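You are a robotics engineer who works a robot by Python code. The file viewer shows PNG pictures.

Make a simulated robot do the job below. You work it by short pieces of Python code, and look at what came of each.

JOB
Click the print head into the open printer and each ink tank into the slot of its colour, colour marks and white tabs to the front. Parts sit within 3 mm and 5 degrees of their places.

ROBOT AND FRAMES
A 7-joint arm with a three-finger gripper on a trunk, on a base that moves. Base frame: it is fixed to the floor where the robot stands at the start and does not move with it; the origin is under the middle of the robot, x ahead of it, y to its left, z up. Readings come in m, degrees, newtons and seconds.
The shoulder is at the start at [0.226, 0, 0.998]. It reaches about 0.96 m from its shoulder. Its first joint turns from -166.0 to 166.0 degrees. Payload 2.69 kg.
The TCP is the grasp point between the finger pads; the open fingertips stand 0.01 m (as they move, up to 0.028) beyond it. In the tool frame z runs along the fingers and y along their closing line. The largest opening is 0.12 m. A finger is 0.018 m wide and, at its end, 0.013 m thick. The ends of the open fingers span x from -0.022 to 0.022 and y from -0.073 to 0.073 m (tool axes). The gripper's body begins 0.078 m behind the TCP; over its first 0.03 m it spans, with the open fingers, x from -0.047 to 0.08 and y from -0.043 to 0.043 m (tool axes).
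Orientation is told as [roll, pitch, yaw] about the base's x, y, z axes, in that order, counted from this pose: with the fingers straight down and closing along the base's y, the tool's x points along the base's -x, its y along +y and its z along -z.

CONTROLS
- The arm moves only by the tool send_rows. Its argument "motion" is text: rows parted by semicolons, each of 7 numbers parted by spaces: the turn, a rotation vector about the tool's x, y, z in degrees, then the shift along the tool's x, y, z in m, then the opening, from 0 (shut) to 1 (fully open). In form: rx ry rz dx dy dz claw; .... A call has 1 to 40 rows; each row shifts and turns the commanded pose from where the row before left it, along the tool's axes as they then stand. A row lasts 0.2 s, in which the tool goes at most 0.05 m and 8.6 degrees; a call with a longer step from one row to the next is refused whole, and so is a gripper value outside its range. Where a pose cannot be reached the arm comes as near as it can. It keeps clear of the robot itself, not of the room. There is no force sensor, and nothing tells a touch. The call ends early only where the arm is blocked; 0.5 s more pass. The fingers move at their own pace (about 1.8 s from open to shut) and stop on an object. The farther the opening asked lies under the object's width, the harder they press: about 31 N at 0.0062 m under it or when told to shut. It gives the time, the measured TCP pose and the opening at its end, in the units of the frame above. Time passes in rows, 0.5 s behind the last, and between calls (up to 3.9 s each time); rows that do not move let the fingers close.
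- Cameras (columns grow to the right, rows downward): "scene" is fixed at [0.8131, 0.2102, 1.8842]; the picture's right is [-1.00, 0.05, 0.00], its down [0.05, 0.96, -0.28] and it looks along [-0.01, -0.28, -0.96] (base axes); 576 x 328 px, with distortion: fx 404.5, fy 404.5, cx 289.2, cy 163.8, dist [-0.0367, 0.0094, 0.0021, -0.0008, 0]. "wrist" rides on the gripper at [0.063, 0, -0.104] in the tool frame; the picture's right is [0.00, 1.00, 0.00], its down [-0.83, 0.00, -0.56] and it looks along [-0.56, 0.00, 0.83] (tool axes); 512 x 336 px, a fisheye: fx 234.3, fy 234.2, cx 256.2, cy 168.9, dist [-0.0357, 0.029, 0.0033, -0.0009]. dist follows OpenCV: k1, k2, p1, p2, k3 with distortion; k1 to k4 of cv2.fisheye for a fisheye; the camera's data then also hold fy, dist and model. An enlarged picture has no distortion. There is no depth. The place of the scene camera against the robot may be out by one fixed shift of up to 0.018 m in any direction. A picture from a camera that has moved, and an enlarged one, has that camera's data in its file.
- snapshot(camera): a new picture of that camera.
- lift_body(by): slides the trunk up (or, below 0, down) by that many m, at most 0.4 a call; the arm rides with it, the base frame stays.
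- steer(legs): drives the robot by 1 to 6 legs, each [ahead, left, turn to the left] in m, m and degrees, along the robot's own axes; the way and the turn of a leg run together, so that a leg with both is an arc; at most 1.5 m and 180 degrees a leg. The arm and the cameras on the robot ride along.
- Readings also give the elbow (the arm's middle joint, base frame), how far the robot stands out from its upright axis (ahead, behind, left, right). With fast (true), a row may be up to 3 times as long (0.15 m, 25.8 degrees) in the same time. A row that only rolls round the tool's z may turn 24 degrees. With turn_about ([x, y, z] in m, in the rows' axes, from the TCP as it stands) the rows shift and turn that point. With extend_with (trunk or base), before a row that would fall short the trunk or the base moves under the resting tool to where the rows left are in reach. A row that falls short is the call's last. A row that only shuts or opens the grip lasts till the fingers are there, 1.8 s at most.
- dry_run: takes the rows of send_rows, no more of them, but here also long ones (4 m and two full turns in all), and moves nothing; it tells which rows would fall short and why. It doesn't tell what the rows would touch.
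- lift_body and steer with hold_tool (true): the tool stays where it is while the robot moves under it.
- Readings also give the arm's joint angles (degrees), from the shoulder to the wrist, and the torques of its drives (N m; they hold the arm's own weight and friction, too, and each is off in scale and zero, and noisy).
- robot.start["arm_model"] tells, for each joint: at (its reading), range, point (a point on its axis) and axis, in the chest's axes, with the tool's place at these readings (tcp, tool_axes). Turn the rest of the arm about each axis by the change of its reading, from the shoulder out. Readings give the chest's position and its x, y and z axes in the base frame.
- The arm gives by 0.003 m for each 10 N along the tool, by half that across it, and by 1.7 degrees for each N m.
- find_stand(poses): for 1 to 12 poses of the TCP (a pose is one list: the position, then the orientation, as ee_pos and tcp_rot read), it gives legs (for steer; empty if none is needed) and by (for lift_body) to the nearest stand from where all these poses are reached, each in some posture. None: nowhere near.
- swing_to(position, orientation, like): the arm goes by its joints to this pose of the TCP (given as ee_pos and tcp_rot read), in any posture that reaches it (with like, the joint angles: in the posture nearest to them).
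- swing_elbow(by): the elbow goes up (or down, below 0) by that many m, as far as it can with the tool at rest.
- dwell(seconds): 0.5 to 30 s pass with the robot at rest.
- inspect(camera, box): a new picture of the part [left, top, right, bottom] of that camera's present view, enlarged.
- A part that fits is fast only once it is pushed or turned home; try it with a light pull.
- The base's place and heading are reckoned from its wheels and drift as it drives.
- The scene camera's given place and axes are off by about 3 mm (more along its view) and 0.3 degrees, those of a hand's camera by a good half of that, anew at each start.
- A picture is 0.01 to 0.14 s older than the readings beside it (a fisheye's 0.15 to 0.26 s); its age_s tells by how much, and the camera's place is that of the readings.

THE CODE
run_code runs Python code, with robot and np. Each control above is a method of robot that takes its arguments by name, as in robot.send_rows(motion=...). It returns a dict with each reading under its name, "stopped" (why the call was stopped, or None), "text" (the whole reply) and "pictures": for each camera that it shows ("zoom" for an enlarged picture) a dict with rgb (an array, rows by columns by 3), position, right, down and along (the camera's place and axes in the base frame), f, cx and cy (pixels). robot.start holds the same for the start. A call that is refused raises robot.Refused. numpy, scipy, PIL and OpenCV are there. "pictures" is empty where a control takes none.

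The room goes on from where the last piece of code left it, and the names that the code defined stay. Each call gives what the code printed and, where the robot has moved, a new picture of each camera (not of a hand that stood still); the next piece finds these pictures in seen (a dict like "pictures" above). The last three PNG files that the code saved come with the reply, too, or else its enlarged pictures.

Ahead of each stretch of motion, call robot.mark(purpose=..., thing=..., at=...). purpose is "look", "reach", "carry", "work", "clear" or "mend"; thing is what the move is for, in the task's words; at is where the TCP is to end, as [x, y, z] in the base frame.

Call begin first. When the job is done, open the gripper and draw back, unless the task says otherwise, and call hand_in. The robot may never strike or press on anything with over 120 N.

Request:
begin()

```text
The code runs in /workdir/runs/start0.
t: 0.0
ee_pos: [0.4285, -0.2425, 1.0]
tcp_rot: [-0.1, 0.0, 0.0]
gripper_width: 0.1202
joint angles: [111.1, 97.4, -52.1, 125.0, 120.2, -115.2, 23.4]
joint torques: [0.36, 14.0, 9.61, -3.62, 0.09, 0.27, 0.15]
elbow: [0.1244, -0.3426, 1.0675]
trunk travel left (down, up): [-0.575, 0.038]
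robot x, y, heading: [-0.0013, 0.0011, 0.2]
stands out: [0.478, 0.306, 0.306, 0.413]
chest position: [0.126, 0.0002, 0.9984]
chest axes: [[1.0, 0.0, 0.0], [0.0, 1.0, 0.0], [0.0, 0.0, 1.0]]
at 0 s; pictures: scene, wrist
```

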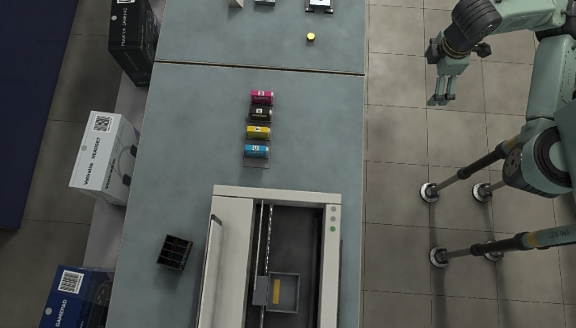

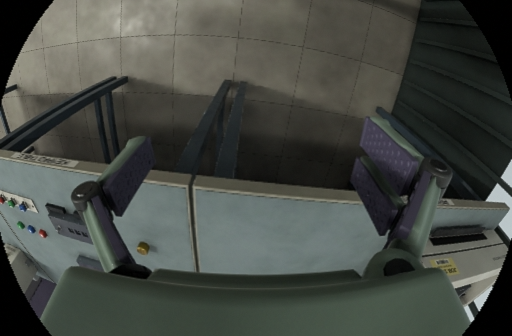

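```python
import json
from PIL import Image
print({k:v for k,v in robot.start.items() if k not in('pictures',)})
for k,p in robot.start['pictures'].items(): print(k,{a:b for a,b in p.items() if a!='rgb'})
def sv(p,name):
    Image.fromarray(np.asarray(p['rgb']).astype(np.uint8)).save(name)
Z={}
for n,b in dict(tanks=[215,80,305,175],head=[140,220,215,280],carr=[235,255,325,328]).items():
    r=robot.inspect(camera='scene',box=b)
    Z[n]=r['pictures']['zoom']; print({a:b for a,b in Z[n].items() if a!='rgb'},Z[n]['rgb'].shape)
    sv(Z[n],n+'.png')
```

```text
{'stopped': None, 'text': 't: 0.0\nee_pos: [0.4285, -0.2425, 1.0]\ntcp_rot: [-0.1, 0.0, 0.0]\ngripper_width: 0.1202\njoint angles: [111.1, 97.4, -52.1, 125.0, 120.2, -115.2, 23.4]\njoint torques: [0.36, 14.0, 9.61, -3.62, 0.09, 0.27, 0.15]\nelbow: [0.1244, -0.3426, 1.0675]\ntrunk travel left (down, up): [-0.575, 0.038]\nrobot x, y, heading: [-0.0013, 0.0011, 0.2]\nstands out: [0.478, 0.306, 0.306, 0.413]\nchest position: [0.126, 0.0002, 0.9984]\nchest axes: [[1.0, 0.0, 0.0], [0.0, 1.0, 0.0], [0.0, 0.0, 1.0]]', 't': 0.0, 'ee_pos': [0.4285, -0.2425, 1.0], 'tcp_rot': [-0.1, 0.0, 0.0], 'gripper_width': 0.1202, 'joint angles': [111.1, 97.4, -52.1, 125.0, 120.2, -115.2, 23.4], 'joint torques': [0.36, 14.0, 9.61, -3.62, 0.09, 0.27, 0.15], 'elbow': [0.1244, -0.3426, 1.0675], 'trunk travel left (down, up)': [-0.575, 0.038], 'robot x, y, heading': [-0.0013, 0.0011, 0.2], 'stands out': [0.478, 0.306, 0.306, 0.413], 'chest position': [0.126, 0.0002, 0.9984], 'chest axes': [[1.0, 0.0, 0.0], [0.0, 1.0, 0.0], [0.0, 0.0, 1.0]], 'arm_model': {'at': [111.08, 97.39, -52.07, 125.05, 120.2, -115.17, 23.41], 'range': [[-164.0, 164.0], [-66.0, 124.0], [-147.0, 147.0], [2.0, 147.0], [-164.0, 164.0], [-115.0, 115.0], [-172.0, 172.0]], 'point':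 [[0.1, 0.0, 0.1], [0.1, 0.0, 0.0], [0.0615, -0.0999, 0.0139], [-0.0014, -0.3405, 0.0678], [0.0995, -0.3301, 0.1329], [0.3028, -0.2421, 0.237], [0.3028, -0.2421, 0.167]], 'axis': [[0.0, 0.0, -1.0], [-0.9331, 0.3596, 0.0], [-0.3566, -0.9254, 0.1286], [-0.5371, 0.3157, 0.7822], [0.8306, 0.3596, 0.4252], [0.3973, -0.9177, 0.0001], [0.0, -0.0001, -1.0]], 'slides': [False, False, False, False, False, False, False], 'tcp': [0.3028, -0.2421, 0.0016], 'tool_axes': [[-1.0, 0.0, 0.0], [0.0, 1.0, -0.0001], [0.0, -0.0001, -1.0]]}}
scene {'position': array([0.8131, 0.2102, 1.8842]), 'right': array([-0.9987,  0.0513,  0.    ]), 'down': array([ 0.0493,  0.9598, -0.2763]), 'along': array([-0.0142, -0.276 , -0.9611]), 'f': 404.5, 'cx': 289.2, 'cy': 163.8, 'fy': 404.5, 'dist': array([-0.0367,  0.0094,  0.0021, -0.0008,  0.    ]), 'model': 'radial', 'age_s': 0.055}
wrist {'position': array([ 0.3657, -0.2413,  1.1032]), 'right': array([-0.0039,  1.    , -0.    ]), 'down': array([0.8309, 0.0033, 0.5563]), 'along': array([ 0.5563,  0.0022, -0.8309]), 'f': 234.3, 'cx': 256.2, 'cy': 168.9, 'fy': 234.2, 'dist': array([-0.0357,  0.029 ,  0.0033, -0.0009]), 'model': 'fisheye', 'age_s': 0.187}
{'position': array([0.8131, 0.2102, 1.8842]), 'right': array([-0.9987,  0.0513,  0.    ]), 'down': array([ 0.0493,  0.9598, -0.2763]), 'along': array([-0.0142, -0.276 , -0.9611]), 'f': 1384.6, 'cx': 388.2, 'cy': 287.9, 'age_s': 0.055} (326, 576, 3)
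{'position': array([0.8131, 0.2102, 1.8842]), 'right': array([-0.9987,  0.0513,  0.    ]), 'down': array([ 0.0493,  0.9598, -0.2763]), 'along': array([-0.0142, -0.276 , -0.9611]), 'f': 2181.8, 'cx': 892.9, 'cy': -303.4, 'age_s': 0.055} (326, 576, 3)
{'position': array([0.8131, 0.2102, 1.8842]), 'right': array([-0.9987,  0.0513,  0.    ]), 'down': array([ 0.0493,  0.9598, -0.2763]), 'along': array([-0.0142, -0.276 , -0.9611]), 'f': 1794.9, 'cx': 328.8, 'cy': -404.9, 'age_s': 0.055} (326, 576, 3)
at 0 s; pictures: tanks.png, head.png, carr.png
```

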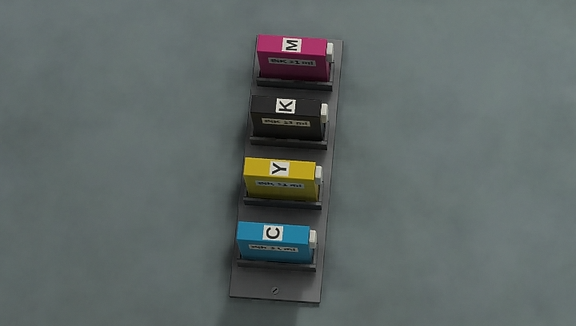

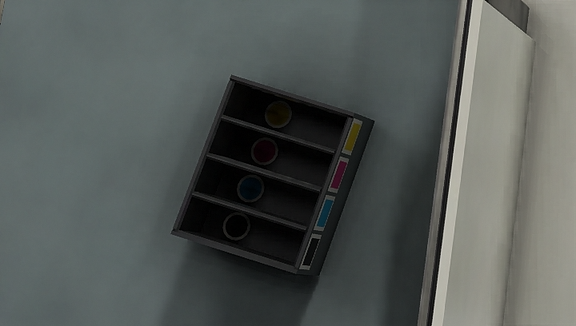

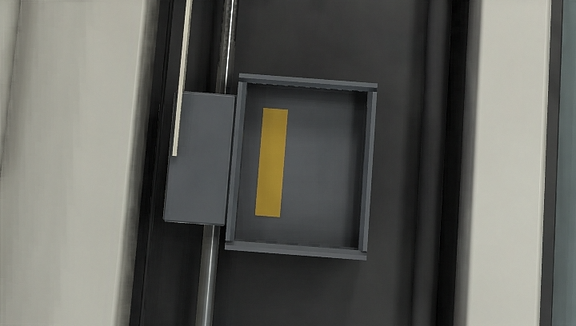

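```python
S0=robot.start['pictures']['scene']
Image.fromarray(S0['rgb']).resize((1728,984),Image.LANCZOS).save('scene3.png')
r=robot.inspect(camera='scene',box=[130,170,390,328]); Z['pr']=r['pictures']['zoom']
Image.fromarray(Z['pr']['rgb']).resize((1152,652),Image.LANCZOS).save('pr.png')
W0=robot.start['pictures']['wrist']
Image.fromarray(W0['rgb']).resize((1536,1008),Image.LANCZOS).save('wr.png')
```

```text
at 0 s; pictures: scene3.png, pr.png, wr.png
```

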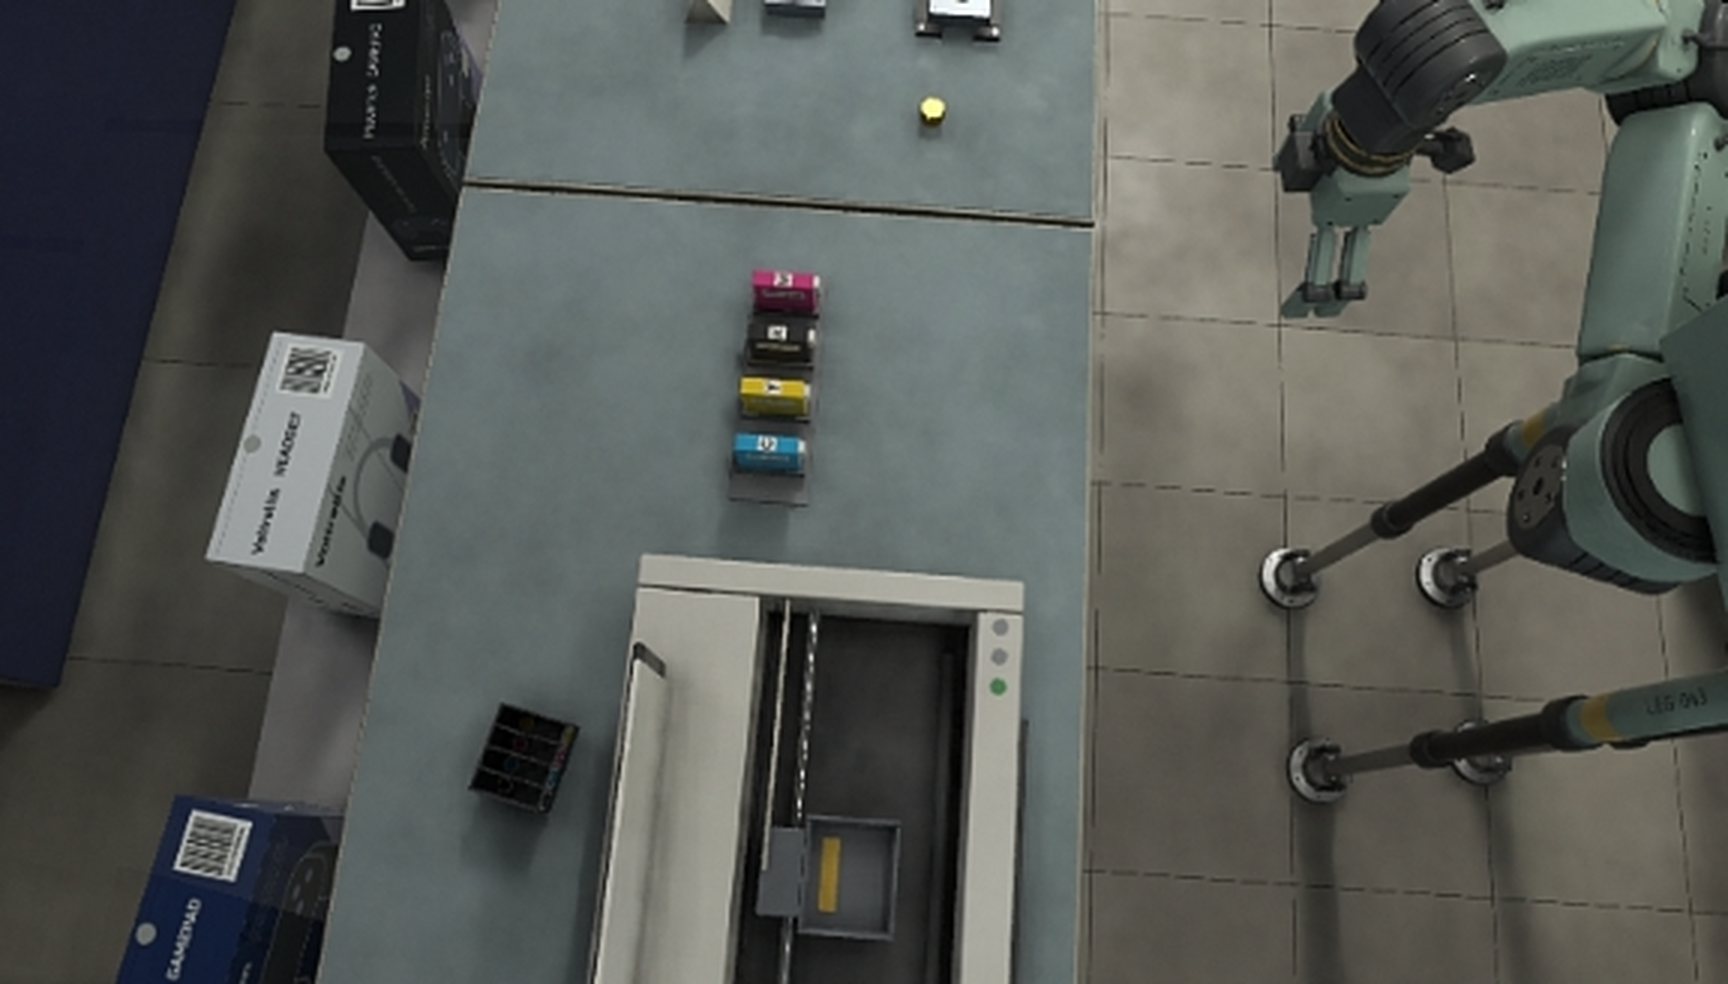

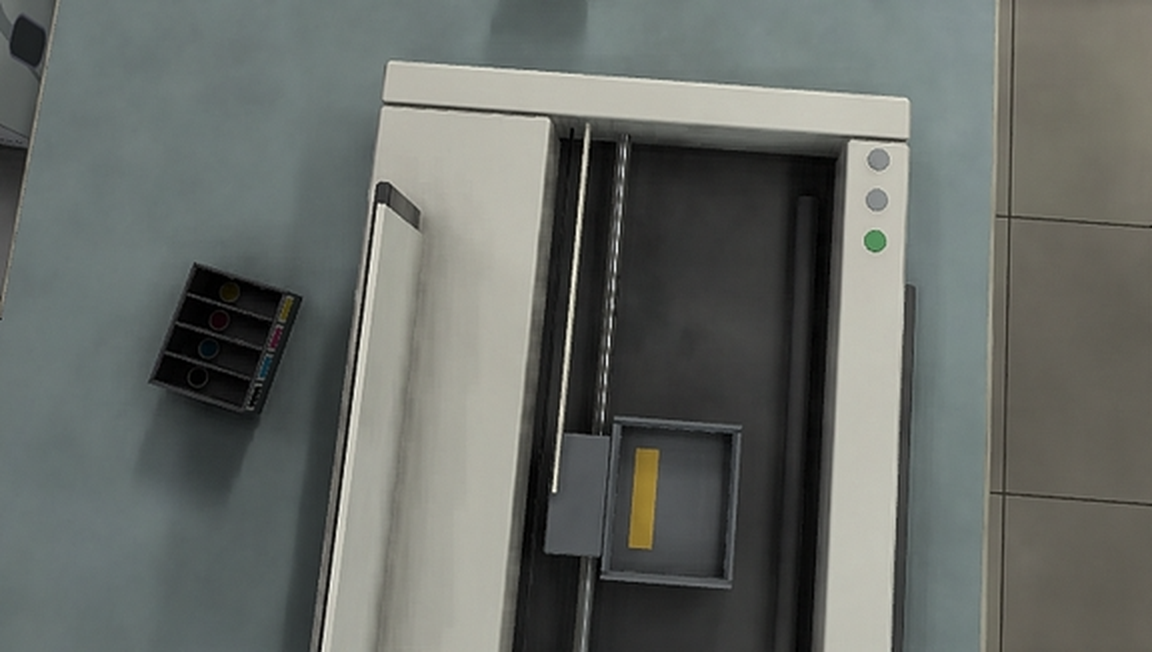

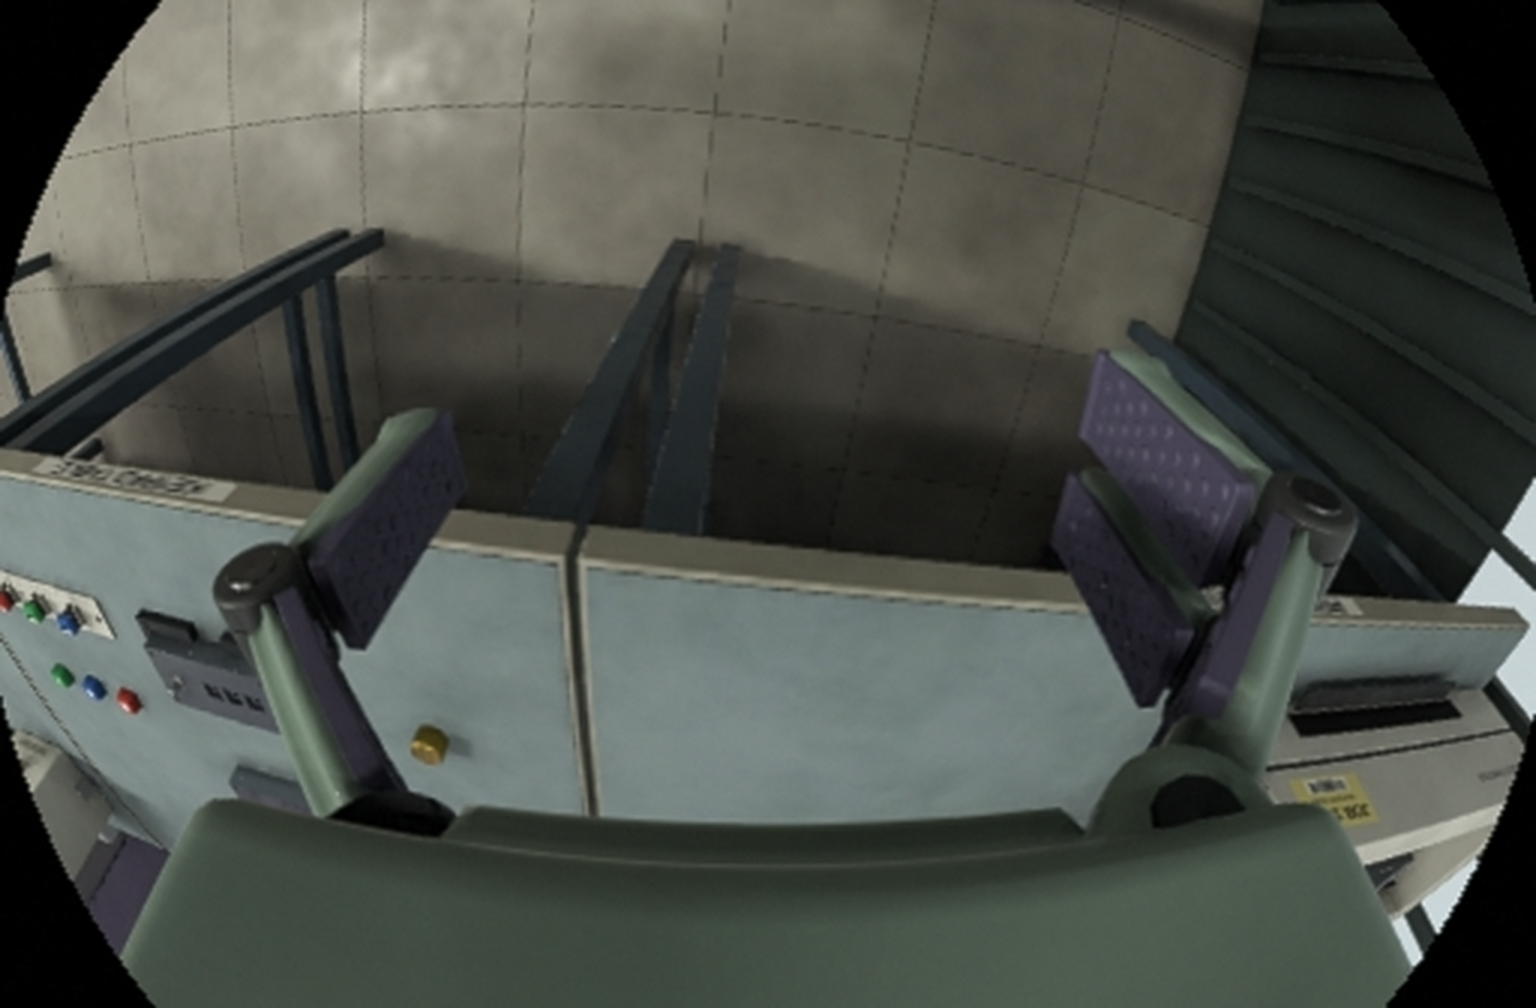

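```python
import cv2
from scipy.spatial.transform import Rotation as Rot
from scipy.optimize import least_squares
np.set_printoptions(precision=4,suppress=True)
def Kof(p): return np.array([[p['f'],0,p['cx']],[0,p.get('fy',p['f']),p['cy']],[0,0,1.]])
def Rc(p): return np.array([p['right'],p['down'],p['along']],float).T
def ray(p,uv):
    uv=np.array(uv,float).reshape(1,1,2); K=Kof(p); m=p.get('model')
    if m=='fisheye': n=cv2.fisheye.undistortPoints(uv,K,np.array(p['dist'],float)).ravel()
    elif m=='radial': n=cv2.undistortPoints(uv,K,np.array(p['dist'],float)).ravel()
    else: n=np.array([(uv[0,0,0]-p['cx'])/p['f'],(uv[0,0,1]-p['cy'])/p['f']])
    d=Rc(p)@np.array([n[0],n[1],1.]); return np.array(p['position'],float),d/np.linalg.norm(d)
def proj(p,X):
    X=np.atleast_2d(np.array(X,float)); c=(X-np.array(p['position']))@Rc(p); m=p.get('model'); K=Kof(p)
    if m=='fisheye':
        r=np.hypot(c[:,0],c[:,1]); th=np.arctan2(r,c[:,2]); k=p['dist']
        td=th*(1+k[0]*th**2+k[1]*th**4+k[2]*th**6+k[3]*th**8); s=td/np.maximum(r,1e-12)
        return np.c_[K[0,0]*c[:,0]*s+K[0,2],K[1,1]*c[:,1]*s+K[1,2]]
    if m=='radial': return cv2.projectPoints(c,np.zeros(3),np.zeros(3),K,np.array(p['dist'],float))[0].reshape(-1,2)
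    return np.c_[p['f']*c[:,0]/c[:,2]+p['cx'],p['f']*c[:,1]/c[:,2]+p['cy']]
def onz(p,uv,z):
    o,d=ray(p,uv); return o+d*(z-o[2])/d[2]
def tri(obs):
    A=np.zeros((3,3));b=np.zeros(3);L=[]
    for p,uv in obs:
        o,d=ray(p,uv); M=np.eye(3)-np.outer(d,d); A+=M;b+=M@o;L.append((o,M))
    X=np.linalg.solve(A,b); return X,[round(float(np.linalg.norm(M@(X-o))),4) for o,M in L]
c3=lambda u,v:((u+.5)/3-.5,(v+.5)/3-.5)
print('knob',tri([(S0,c3(932,110)),(W0,c3(428,745))]))
print('seam front',tri([(S0,c3(1092,224)),(W0,c3(574,560))]))
```

```text
knob (array([ 0.7169, -0.4647,  0.8591]), [0.0024, 0.0024])
seam front (array([ 0.5707, -0.3388,  0.8459]), [0.0043, 0.0043])
at 0 s; pictures: none, as the robot has not moved
```

```python
def zoom(cam,box,name,scale=2):
    p=robot.inspect(camera=cam,box=box)['pictures']['zoom']; Z[name]=p
    im=Image.fromarray(p['rgb']); im.resize((im.width*scale,im.height*scale),Image.BICUBIC).save(name+'.png'); return p
def bright(p,name,g=0.55,scale=2):
    a=(255*(p['rgb']/255.)**g).astype(np.uint8); im=Image.fromarray(a); im.resize((im.width*scale,im.height*scale),Image.BICUBIC).save(name+'.png')
for n,uv,z in [('head',(175,252),0.89),('M',(261,93),0.89),('K',(259,111),0.89),('Y',(258,129),0.89),('C',(256,148),0.89),('carr',(283,293),0.92),('prcorner',(341,194),0.98),('prcorner2',(213,185),0.98),('lidtop',(211,215),1.1)]:
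    print(n,onz(S0,uv,z))
p=zoom('scene',[150,230,200,275],'h6'); bright(p,'h6')
p=zoom('scene',[235,85,285,128],'t6a')
p=zoom('scene',[232,122,282,170],'t6b')
```

```text
head [1.085  0.1315 0.89  ]
M [ 0.8642 -0.2778  0.89  ]
K [ 0.8711 -0.2255  0.89  ]
Y [ 0.8753 -0.1744  0.89  ]
C [ 0.882  -0.1222  0.89  ]
carr [0.8286 0.238  0.92  ]
prcorner [0.6855 0.0281 0.98  ]
prcorner2 [ 0.9768 -0.008   0.98  ]
lidtop [0.959  0.0808 1.1   ]
at 0 s; pictures: h6.png, t6a.png, t6b.png
```

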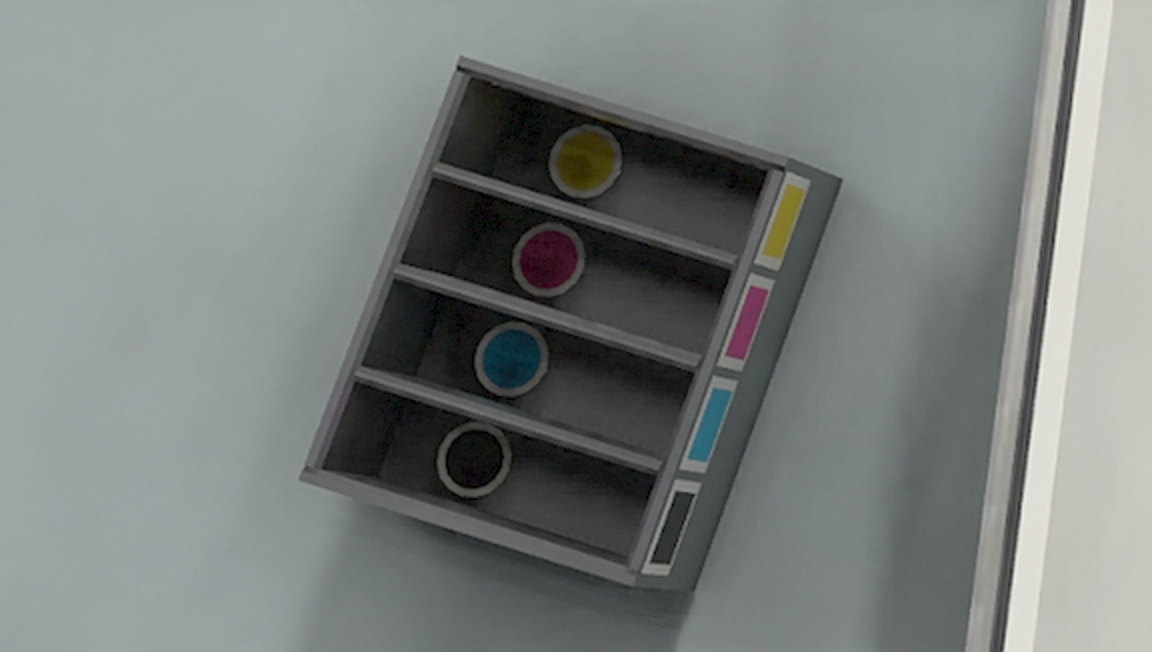

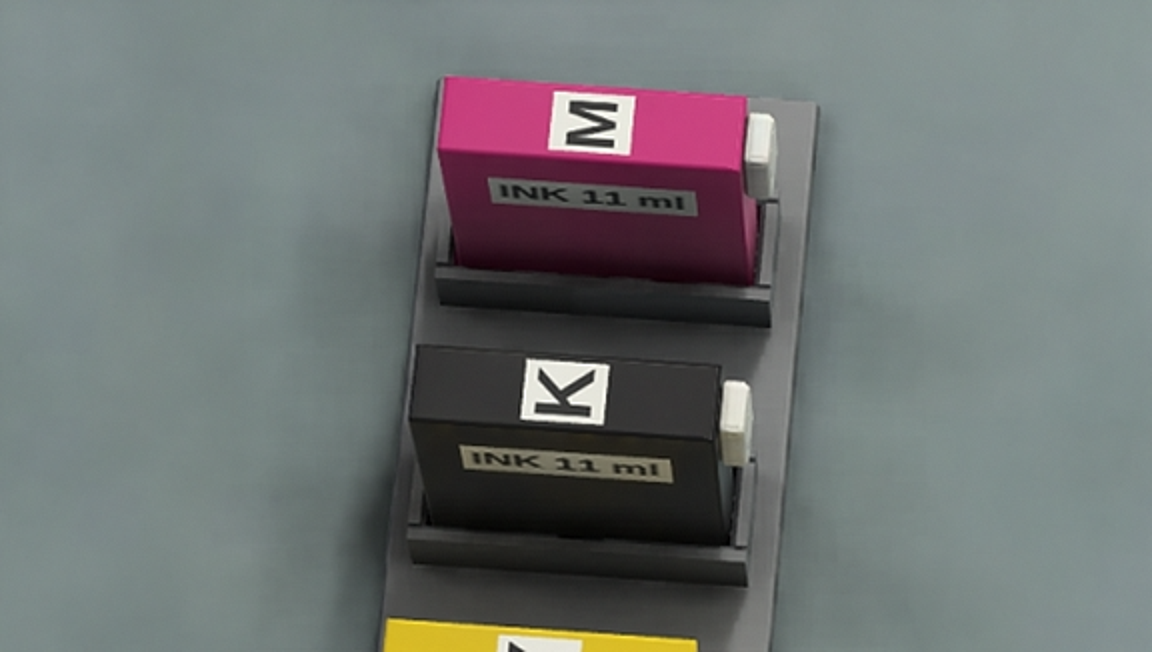

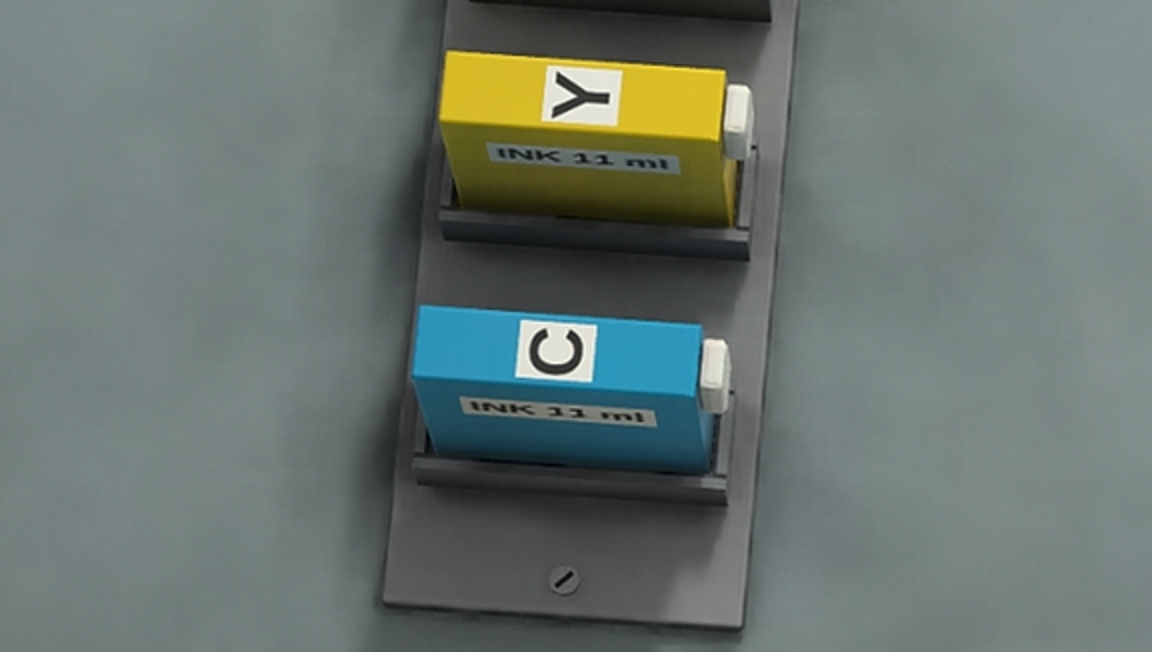

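```python
c2=lambda u,v:((u+.5)/2-.5,(v+.5)/2-.5)
def height(p,top,bot,zb):
    B=onz(p,bot,zb); o,d=ray(p,top)
    t=np.dot(B[:2]-o[:2],d[:2])/np.dot(d[:2],d[:2]); T=o+t*d
    return B,T
ZT=0.848
p=Z['h6']
print(height(p,c2(788,159),c2(841,179),ZT)); print(height(p,c2(636,586),c2(694,590),ZT))
for z in (0.885,0.89,0.895):
    C=np.array([onz(p,c2(*q),z) for q in [(460,57),(788,159),(636,586),(301,479)]])
    print(z,C.mean(0),[ (round(np.linalg.norm(C[i]-C[(i+1)%4]),4),round(np.degrees(np.arctan2(*(C[i]-C[(i+1)%4])[1::-1])),1)) for i in range(4)])
p=Z['t6b']
print('rack',[onz(p,c2(*q),ZT+.003) for q in [(383,603),(744,628)]], onz(Z['t6a'],c2(819,102),ZT+.003))
print('C h',height(p,c2(413,376),c2(432,453),ZT+.013))
for z in (0.90,0.91):
  for n,pp,qs in [('C',Z['t6b'],[(420,306),(701,324),(698,396),(413,376)]),('Y',Z['t6b'],[(447,52),(725,70),(722,140),(441,121)]),('K',Z['t6a'],[(417,345),(721,365),(715,440),(410,419)]),('M',Z['t6a'],[(444,76),(746,97),(742,170),(439,149)])]:
    C=np.array([onz(pp,c2(*q),z) for q in qs])
    print(n,z,C.mean(0),[ (round(np.linalg.norm(C[i]-C[(i+1)%4]),4),round(np.degrees(np.arctan2(*(C[i]-C[(i+1)%4])[1::-1])),1)) for i in range(4)])
p=zoom('scene',[250,265,310,320],'c6'); bright(p,'c6',0.7)
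p=zoom('scene',[190,180,280,260],'lid')
p=zoom('scene',[290,180,380,260],'front')
```

```text
(array([1.0508, 0.1064, 0.848 ]), array([1.0509, 0.1066, 0.887 ]))
(array([1.0751, 0.1751, 0.848 ]), array([1.0752, 0.1752, 0.886 ]))
0.885 [1.0915 0.1307 0.885 ] [(np.float64(0.0595), np.float64(-19.7)), (np.float64(0.0729), np.float64(-109.3)), (np.float64(0.0598), np.float64(160.3)), (np.float64(0.0728), np.float64(70.6))]
0.89 [1.0901 0.1311 0.89  ] [(np.float64(0.0592), np.float64(-19.7)), (np.float64(0.0725), np.float64(-109.3)), (np.float64(0.0595), np.float64(160.3)), (np.float64(0.0725), np.float64(70.6))]
0.895 [1.0887 0.1315 0.895 ] [(np.float64(0.0589), np.float64(-19.7)), (np.float64(0.0722), np.float64(-109.3)), (np.float64(0.0592), np.float64(160.3)), (np.float64(0.0721), np.float64(70.6))]
rack [array([ 0.9213, -0.0859,  0.851 ]), array([ 0.8511, -0.0772,  0.851 ])] [ 0.8239 -0.299   0.851 ]
C h (array([ 0.9101, -0.1129,  0.861 ]), array([ 0.9089, -0.1133,  0.9081]))
C 0.9 [ 0.8823 -0.1196  0.9   ] [(np.float64(0.0533), np.float64(-6.8)), (np.float64(0.0143), np.float64(-94.3)), (np.float64(0.0539), np.float64(172.9)), (np.float64(0.0139), np.float64(83.3))]
Y 0.9 [ 0.8759 -0.1706  0.9   ] [(np.float64(0.0534), np.float64(-6.9)), (np.float64(0.0143), np.float64(-94.4)), (np.float64(0.0538), np.float64(172.9)), (np.float64(0.0141), np.float64(84.0))]
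K 0.9 [ 0.8698 -0.2217  0.9   ] [(np.float64(0.0533), np.float64(-7.0)), (np.float64(0.0142), np.float64(-96.4)), (np.float64(0.0533), np.float64(172.8)), (np.float64(0.014), np.float64(83.6))]
M 0.9 [ 0.8635 -0.2729  0.9   ] [(np.float64(0.0537), np.float64(-7.3)), (np.float64(0.0141), np.float64(-95.1)), (np.float64(0.0537), np.float64(172.7)), (np.float64(0.0142), np.float64(85.0))]
C 0.91 [ 0.8816 -0.1163  0.91  ] [(np.float64(0.0527), np.float64(-6.8)), (np.float64(0.0141), np.float64(-94.3)), (np.float64(0.0533), np.float64(172.9)), (np.float64(0.0138), np.float64(83.3))]
Y 0.91 [ 0.8753 -0.1667  0.91  ] [(np.float64(0.0529), np.float64(-6.9)), (np.float64(0.0141), np.float64(-94.4)), (np.float64(0.0533), np.float64(172.9)), (np.float64(0.014), np.float64(84.0))]
K 0.91 [ 0.8693 -0.2173  0.91  ] [(np.float64(0.0528), np.float64(-7.0)), (np.float64(0.014), np.float64(-96.4)), (np.float64(0.0528), np.float64(172.8)), (np.float64(0.0138), np.float64(83.6))]
M 0.91 [ 0.863 -0.268  0.91 ] [(np.float64(0.0531), np.float64(-7.3)), (np.float64(0.014), np.float64(-95.1)), (np.float64(0.0531), np.float64(172.7)), (np.float64(0.014), np.float64(85.0))]
at 0 s; pictures: c6.png, lid.png, front.png
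```

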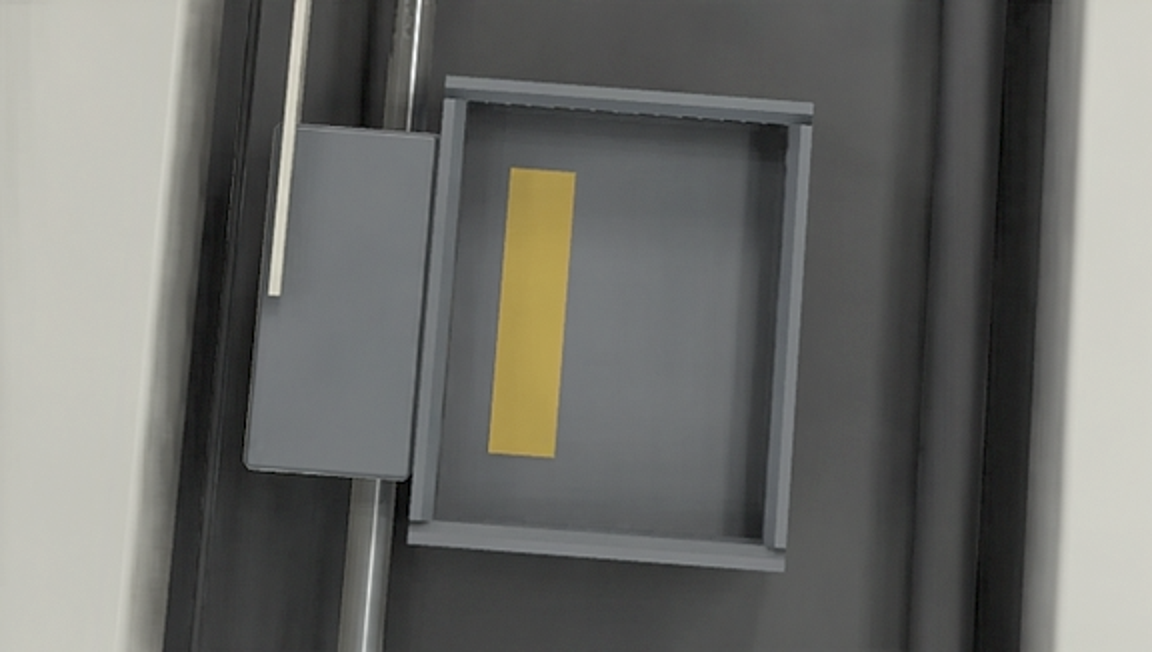

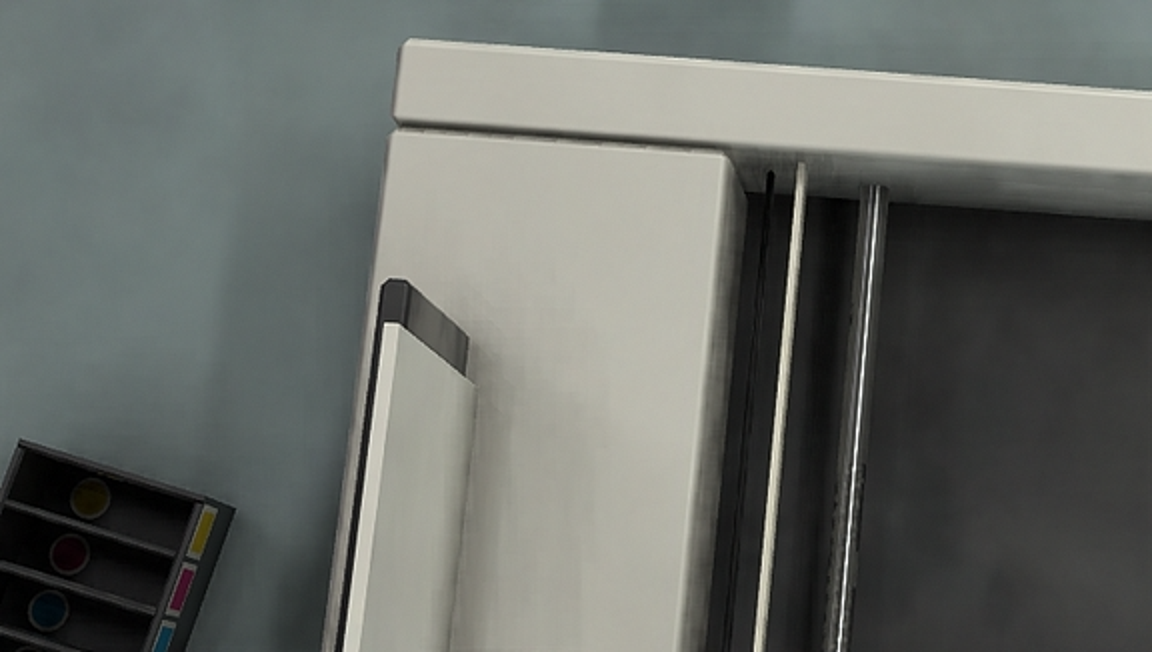

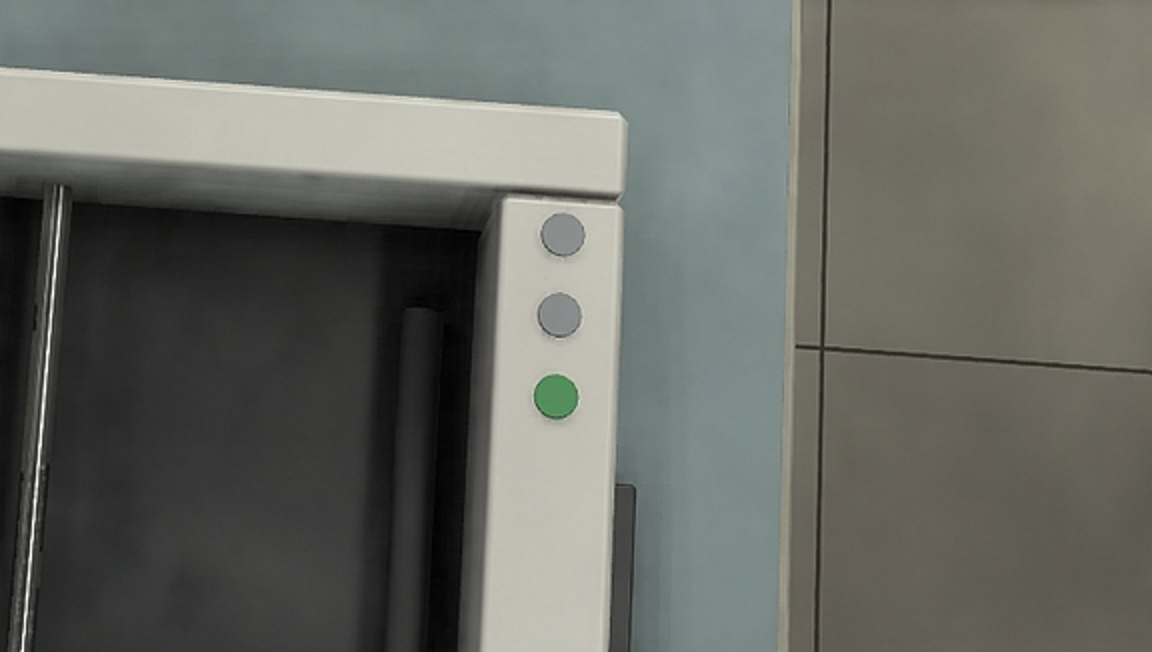

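```python
p=zoom('wrist',[410,200,512,320],'wp'); print({a:b for a,b in p.items() if a!='rgb'})
p=zoom('scene',[170,200,260,328],'lid2')
p=zoom('scene',[380,0,576,150],'arm')
```

```text
{'position': array([ 0.3657, -0.2413,  1.1032]), 'right': array([-0.0039,  1.    , -0.    ]), 'down': array([0.8309, 0.0033, 0.5563]), 'along': array([ 0.5563,  0.0022, -0.8309]), 'f': 257.9, 'cx': -41.2, 'cy': -41.2, 'age_s': 0.187}
at 0 s; pictures: wp.png, lid2.png, arm.png
```

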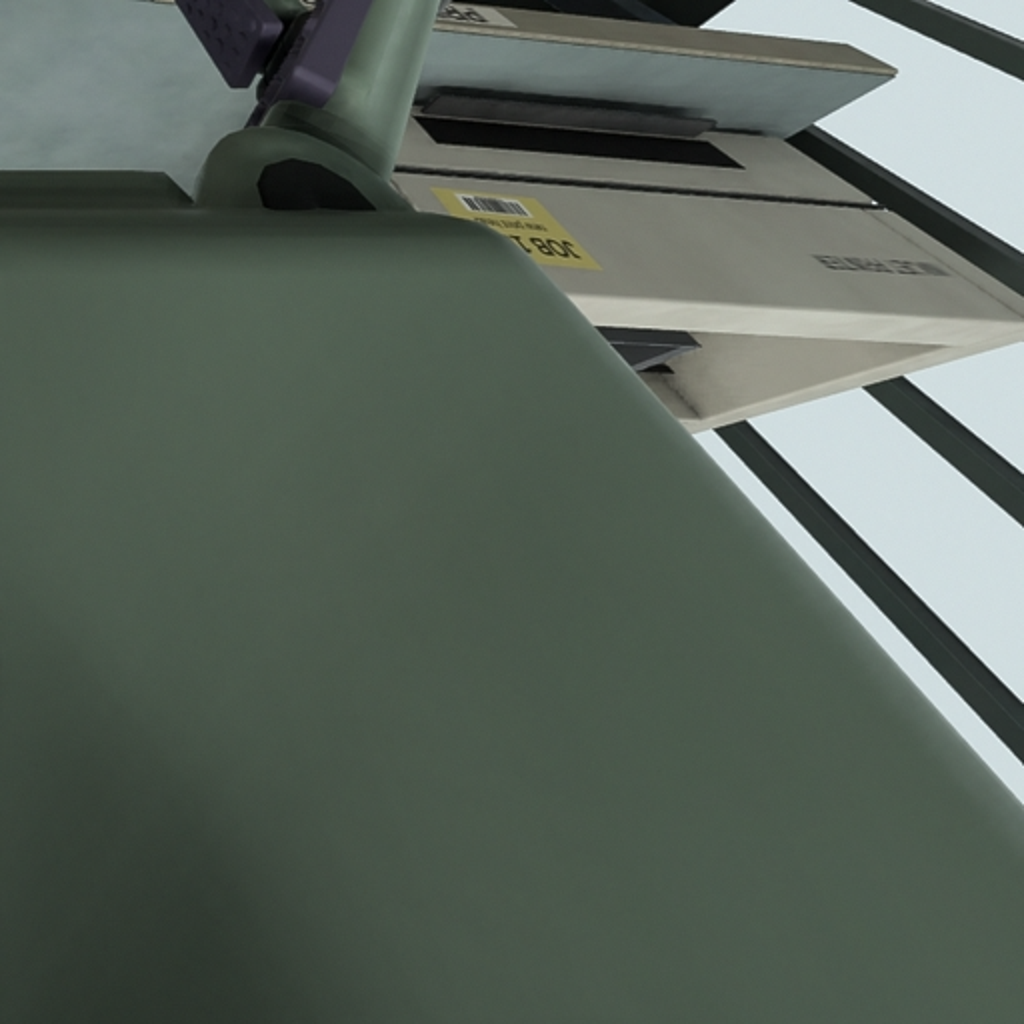

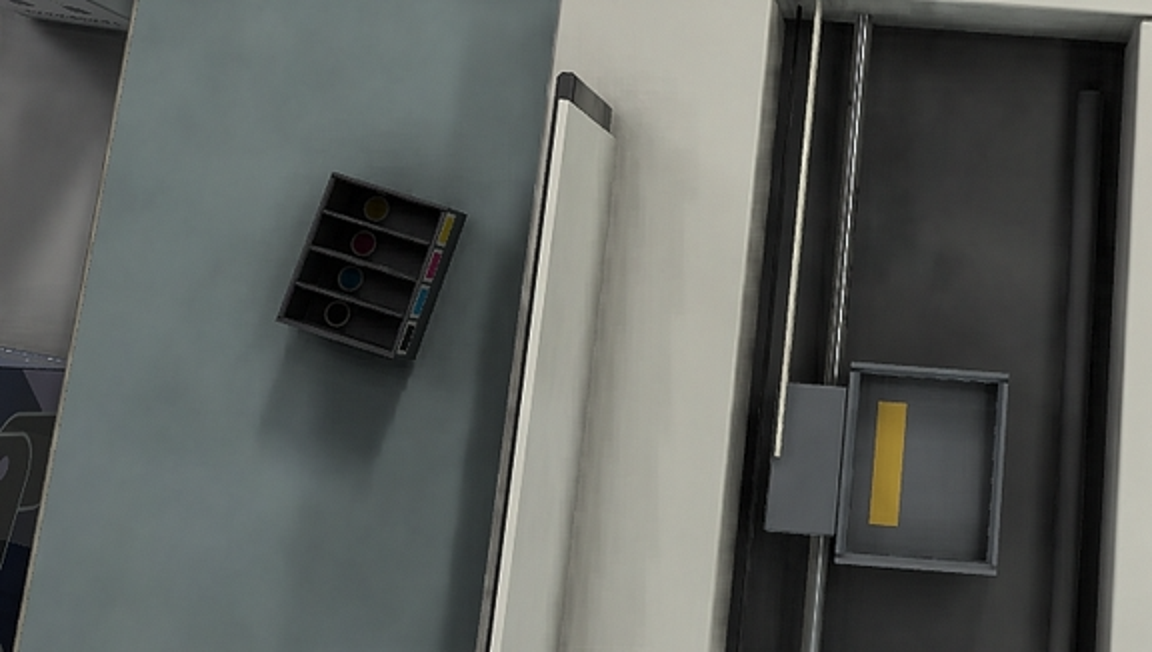

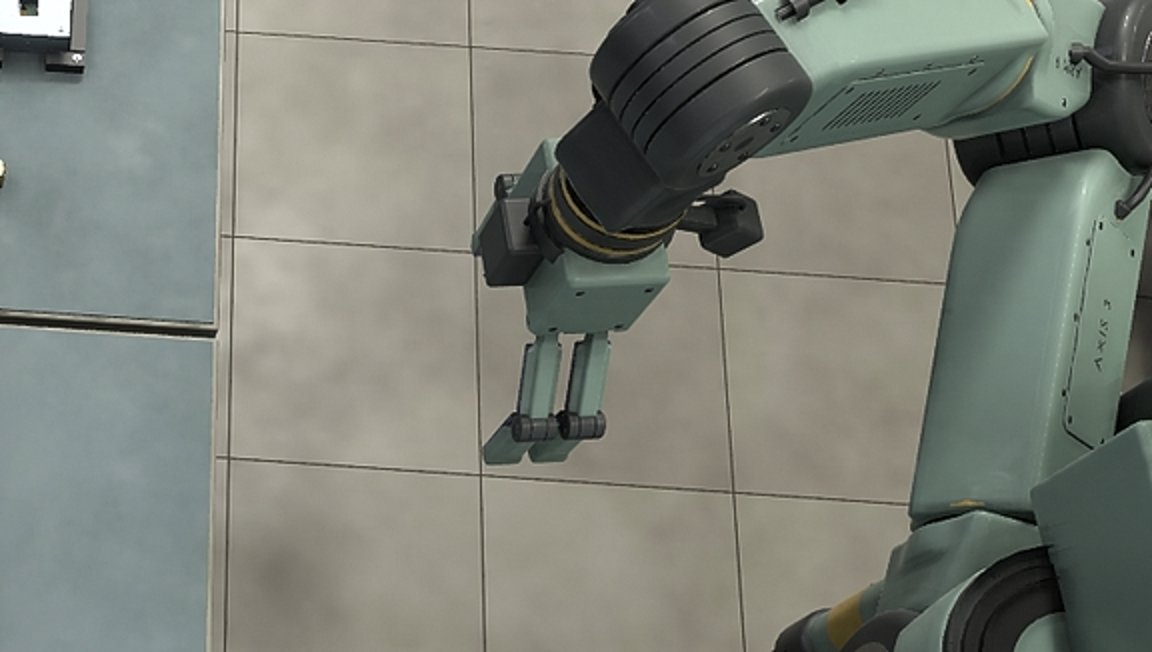

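```python
def ray_plane(pw,uv,ps,a,b):
    o,d=ray(pw,uv); o2,d1=ray(ps,a); _,d2=ray(ps,b); n=np.cross(d1,d2)
    return o+d*np.dot(o2-o,n)/np.dot(d,n)
for uv in [(570,295),(800,308),(980,317)]:
    print('top front edge',ray_plane(Z['wp'],c2(*uv),Z['front'],c2(622,205),c2(610,650)))
for uv in [(440,28),(700,52),(880,70)]:
    print('table edge',ray_plane(Z['wp'],c2(*uv),Z['front'],c2(793,20),c2(780,650)))
print('carr corner',tri([(Z['wp'],c2(701,346)),(Z['c6'],c2(784,571))]))
for z in (0.92,0.94,0.96):
    C=np.array([onz(Z['c6'],c2(*q),z) for q in [(446,76),(814,103),(784,571),(408,544)]])
    print(z,C.mean(0),[ (round(np.linalg.norm(C[i]-C[(i+1)%4]),4),round(np.degrees(np.arctan2(*(C[i]-C[(i+1)%4])[1::-1])),1)) for i in range(4)])
# paper support
for zt in (0.96,0.98):
    B=onz(Z['lid'],c2(468,338),zt); print('support base',B, 'pr back corner',onz(Z['lid'],c2(405,40),zt), onz(Z['lid2'],c2(478,650),zt))
    for z in (1.02,1.05,1.08,1.1,1.13):
        T=onz(Z['lid'],c2(405,281),z); e=np.array([np.sin(np.radians(7)),np.cos(np.radians(7)),0])
        print(z,T,'side offset',(T-B)@e)
```

```text
top front edge [0.6962 0.1205 0.9821]
top front edge [0.7124 0.2635 0.9824]
top front edge [0.726 0.383 0.982]
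table edge [0.6277 0.1232 0.8473]
table edge [0.6523 0.327  0.8463]
table edge [0.6706 0.4762 0.847 ]
carr corner (array([0.7959, 0.2813, 0.9756]), [0.0037, 0.0037])
0.92 [0.8282 0.236  0.92  ] [(np.float64(0.0721), np.float64(-7.0)), (np.float64(0.0861), np.float64(-97.2)), (np.float64(0.0718), np.float64(173.2)), (np.float64(0.0864), np.float64(83.0))]
0.94 [0.8278 0.2355 0.94  ] [(np.float64(0.0706), np.float64(-7.0)), (np.float64(0.0844), np.float64(-97.2)), (np.float64(0.0703), np.float64(173.2)), (np.float64(0.0846), np.float64(83.0))]
0.96 [0.8275 0.2349 0.96  ] [(np.float64(0.0691), np.float64(-7.0)), (np.float64(0.0826), np.float64(-97.2)), (np.float64(0.0688), np.float64(173.2)), (np.float64(0.0828), np.float64(83.0))]
support base [0.9607 0.0737 0.96  ] pr back corner [ 0.9784 -0.013   0.96  ] [1.0179 0.2984 0.96  ]
1.02 [0.9676 0.0667 1.02  ] side offset -0.006122043250308874
1.05 [0.9623 0.0717 1.05  ] side offset -0.0018305753888703006
1.08 [0.9569 0.0766 1.08  ] side offset 0.002460892472568259
1.1 [0.9533 0.08   1.1   ] side offset 0.00532187104686066
1.13 [0.948  0.0849 1.13  ] side offset 0.00961333890829915
support base [0.9575 0.0766 0.98  ] pr back corner [ 0.9748 -0.0082  0.98  ] [1.0135 0.2965 0.98  ]
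1.02 [0.9676 0.0667 1.02  ] side offset -0.008664801115378441
1.05 [0.9623 0.0717 1.05  ] side offset -0.004373333253939867
1.08 [0.9569 0.0766 1.08  ] side offset -8.186539250130697e-05
1.1 [0.9533 0.08   1.1   ] side offset 0.0027791131817910936
1.13 [0.948  0.0849 1.13  ] side offset 0.007070581043229585
at 0 s; pictures: none, as the robot has not moved
```

```python
poses=[[1.091,0.131,0.89,0,0,-19.5],[1.091,0.131,1.16,0,0,-19.5],[0.828,0.235,0.99,0,0,-7],[0.828,0.235,1.16,0,0,-7],[0.863,-0.268,0.92,0,0,-7],[0.882,-0.117,0.92,0,0,-7]]
r=robot.find_stand(poses=poses); print(r['text'])
r=robot.dry_run(motion='0 0 0 -0.3 0.2 -0.1 0.8'); print(r['text']); print(r.keys())
for q in [(430,192),(438,257),(482,192),(493,251)]: print(onz(S0,q,0.03))
p=zoom('wrist',[60,120,180,230],'fl'); p=zoom('wrist',[340,105,460,245],'fr')
```

```text
legs: None
by: None
every row is in reach
dict_keys(['stopped', 'text', 'every row is in reach', 'pictures'])
[ 0.1319 -0.1512  0.03  ]
[0.139  0.1472 0.03  ]
[-0.1157 -0.1384  0.03  ]
[-0.1169  0.1349  0.03  ]
at 0 s; pictures: scene, wrist, fl.png, fr.png
```

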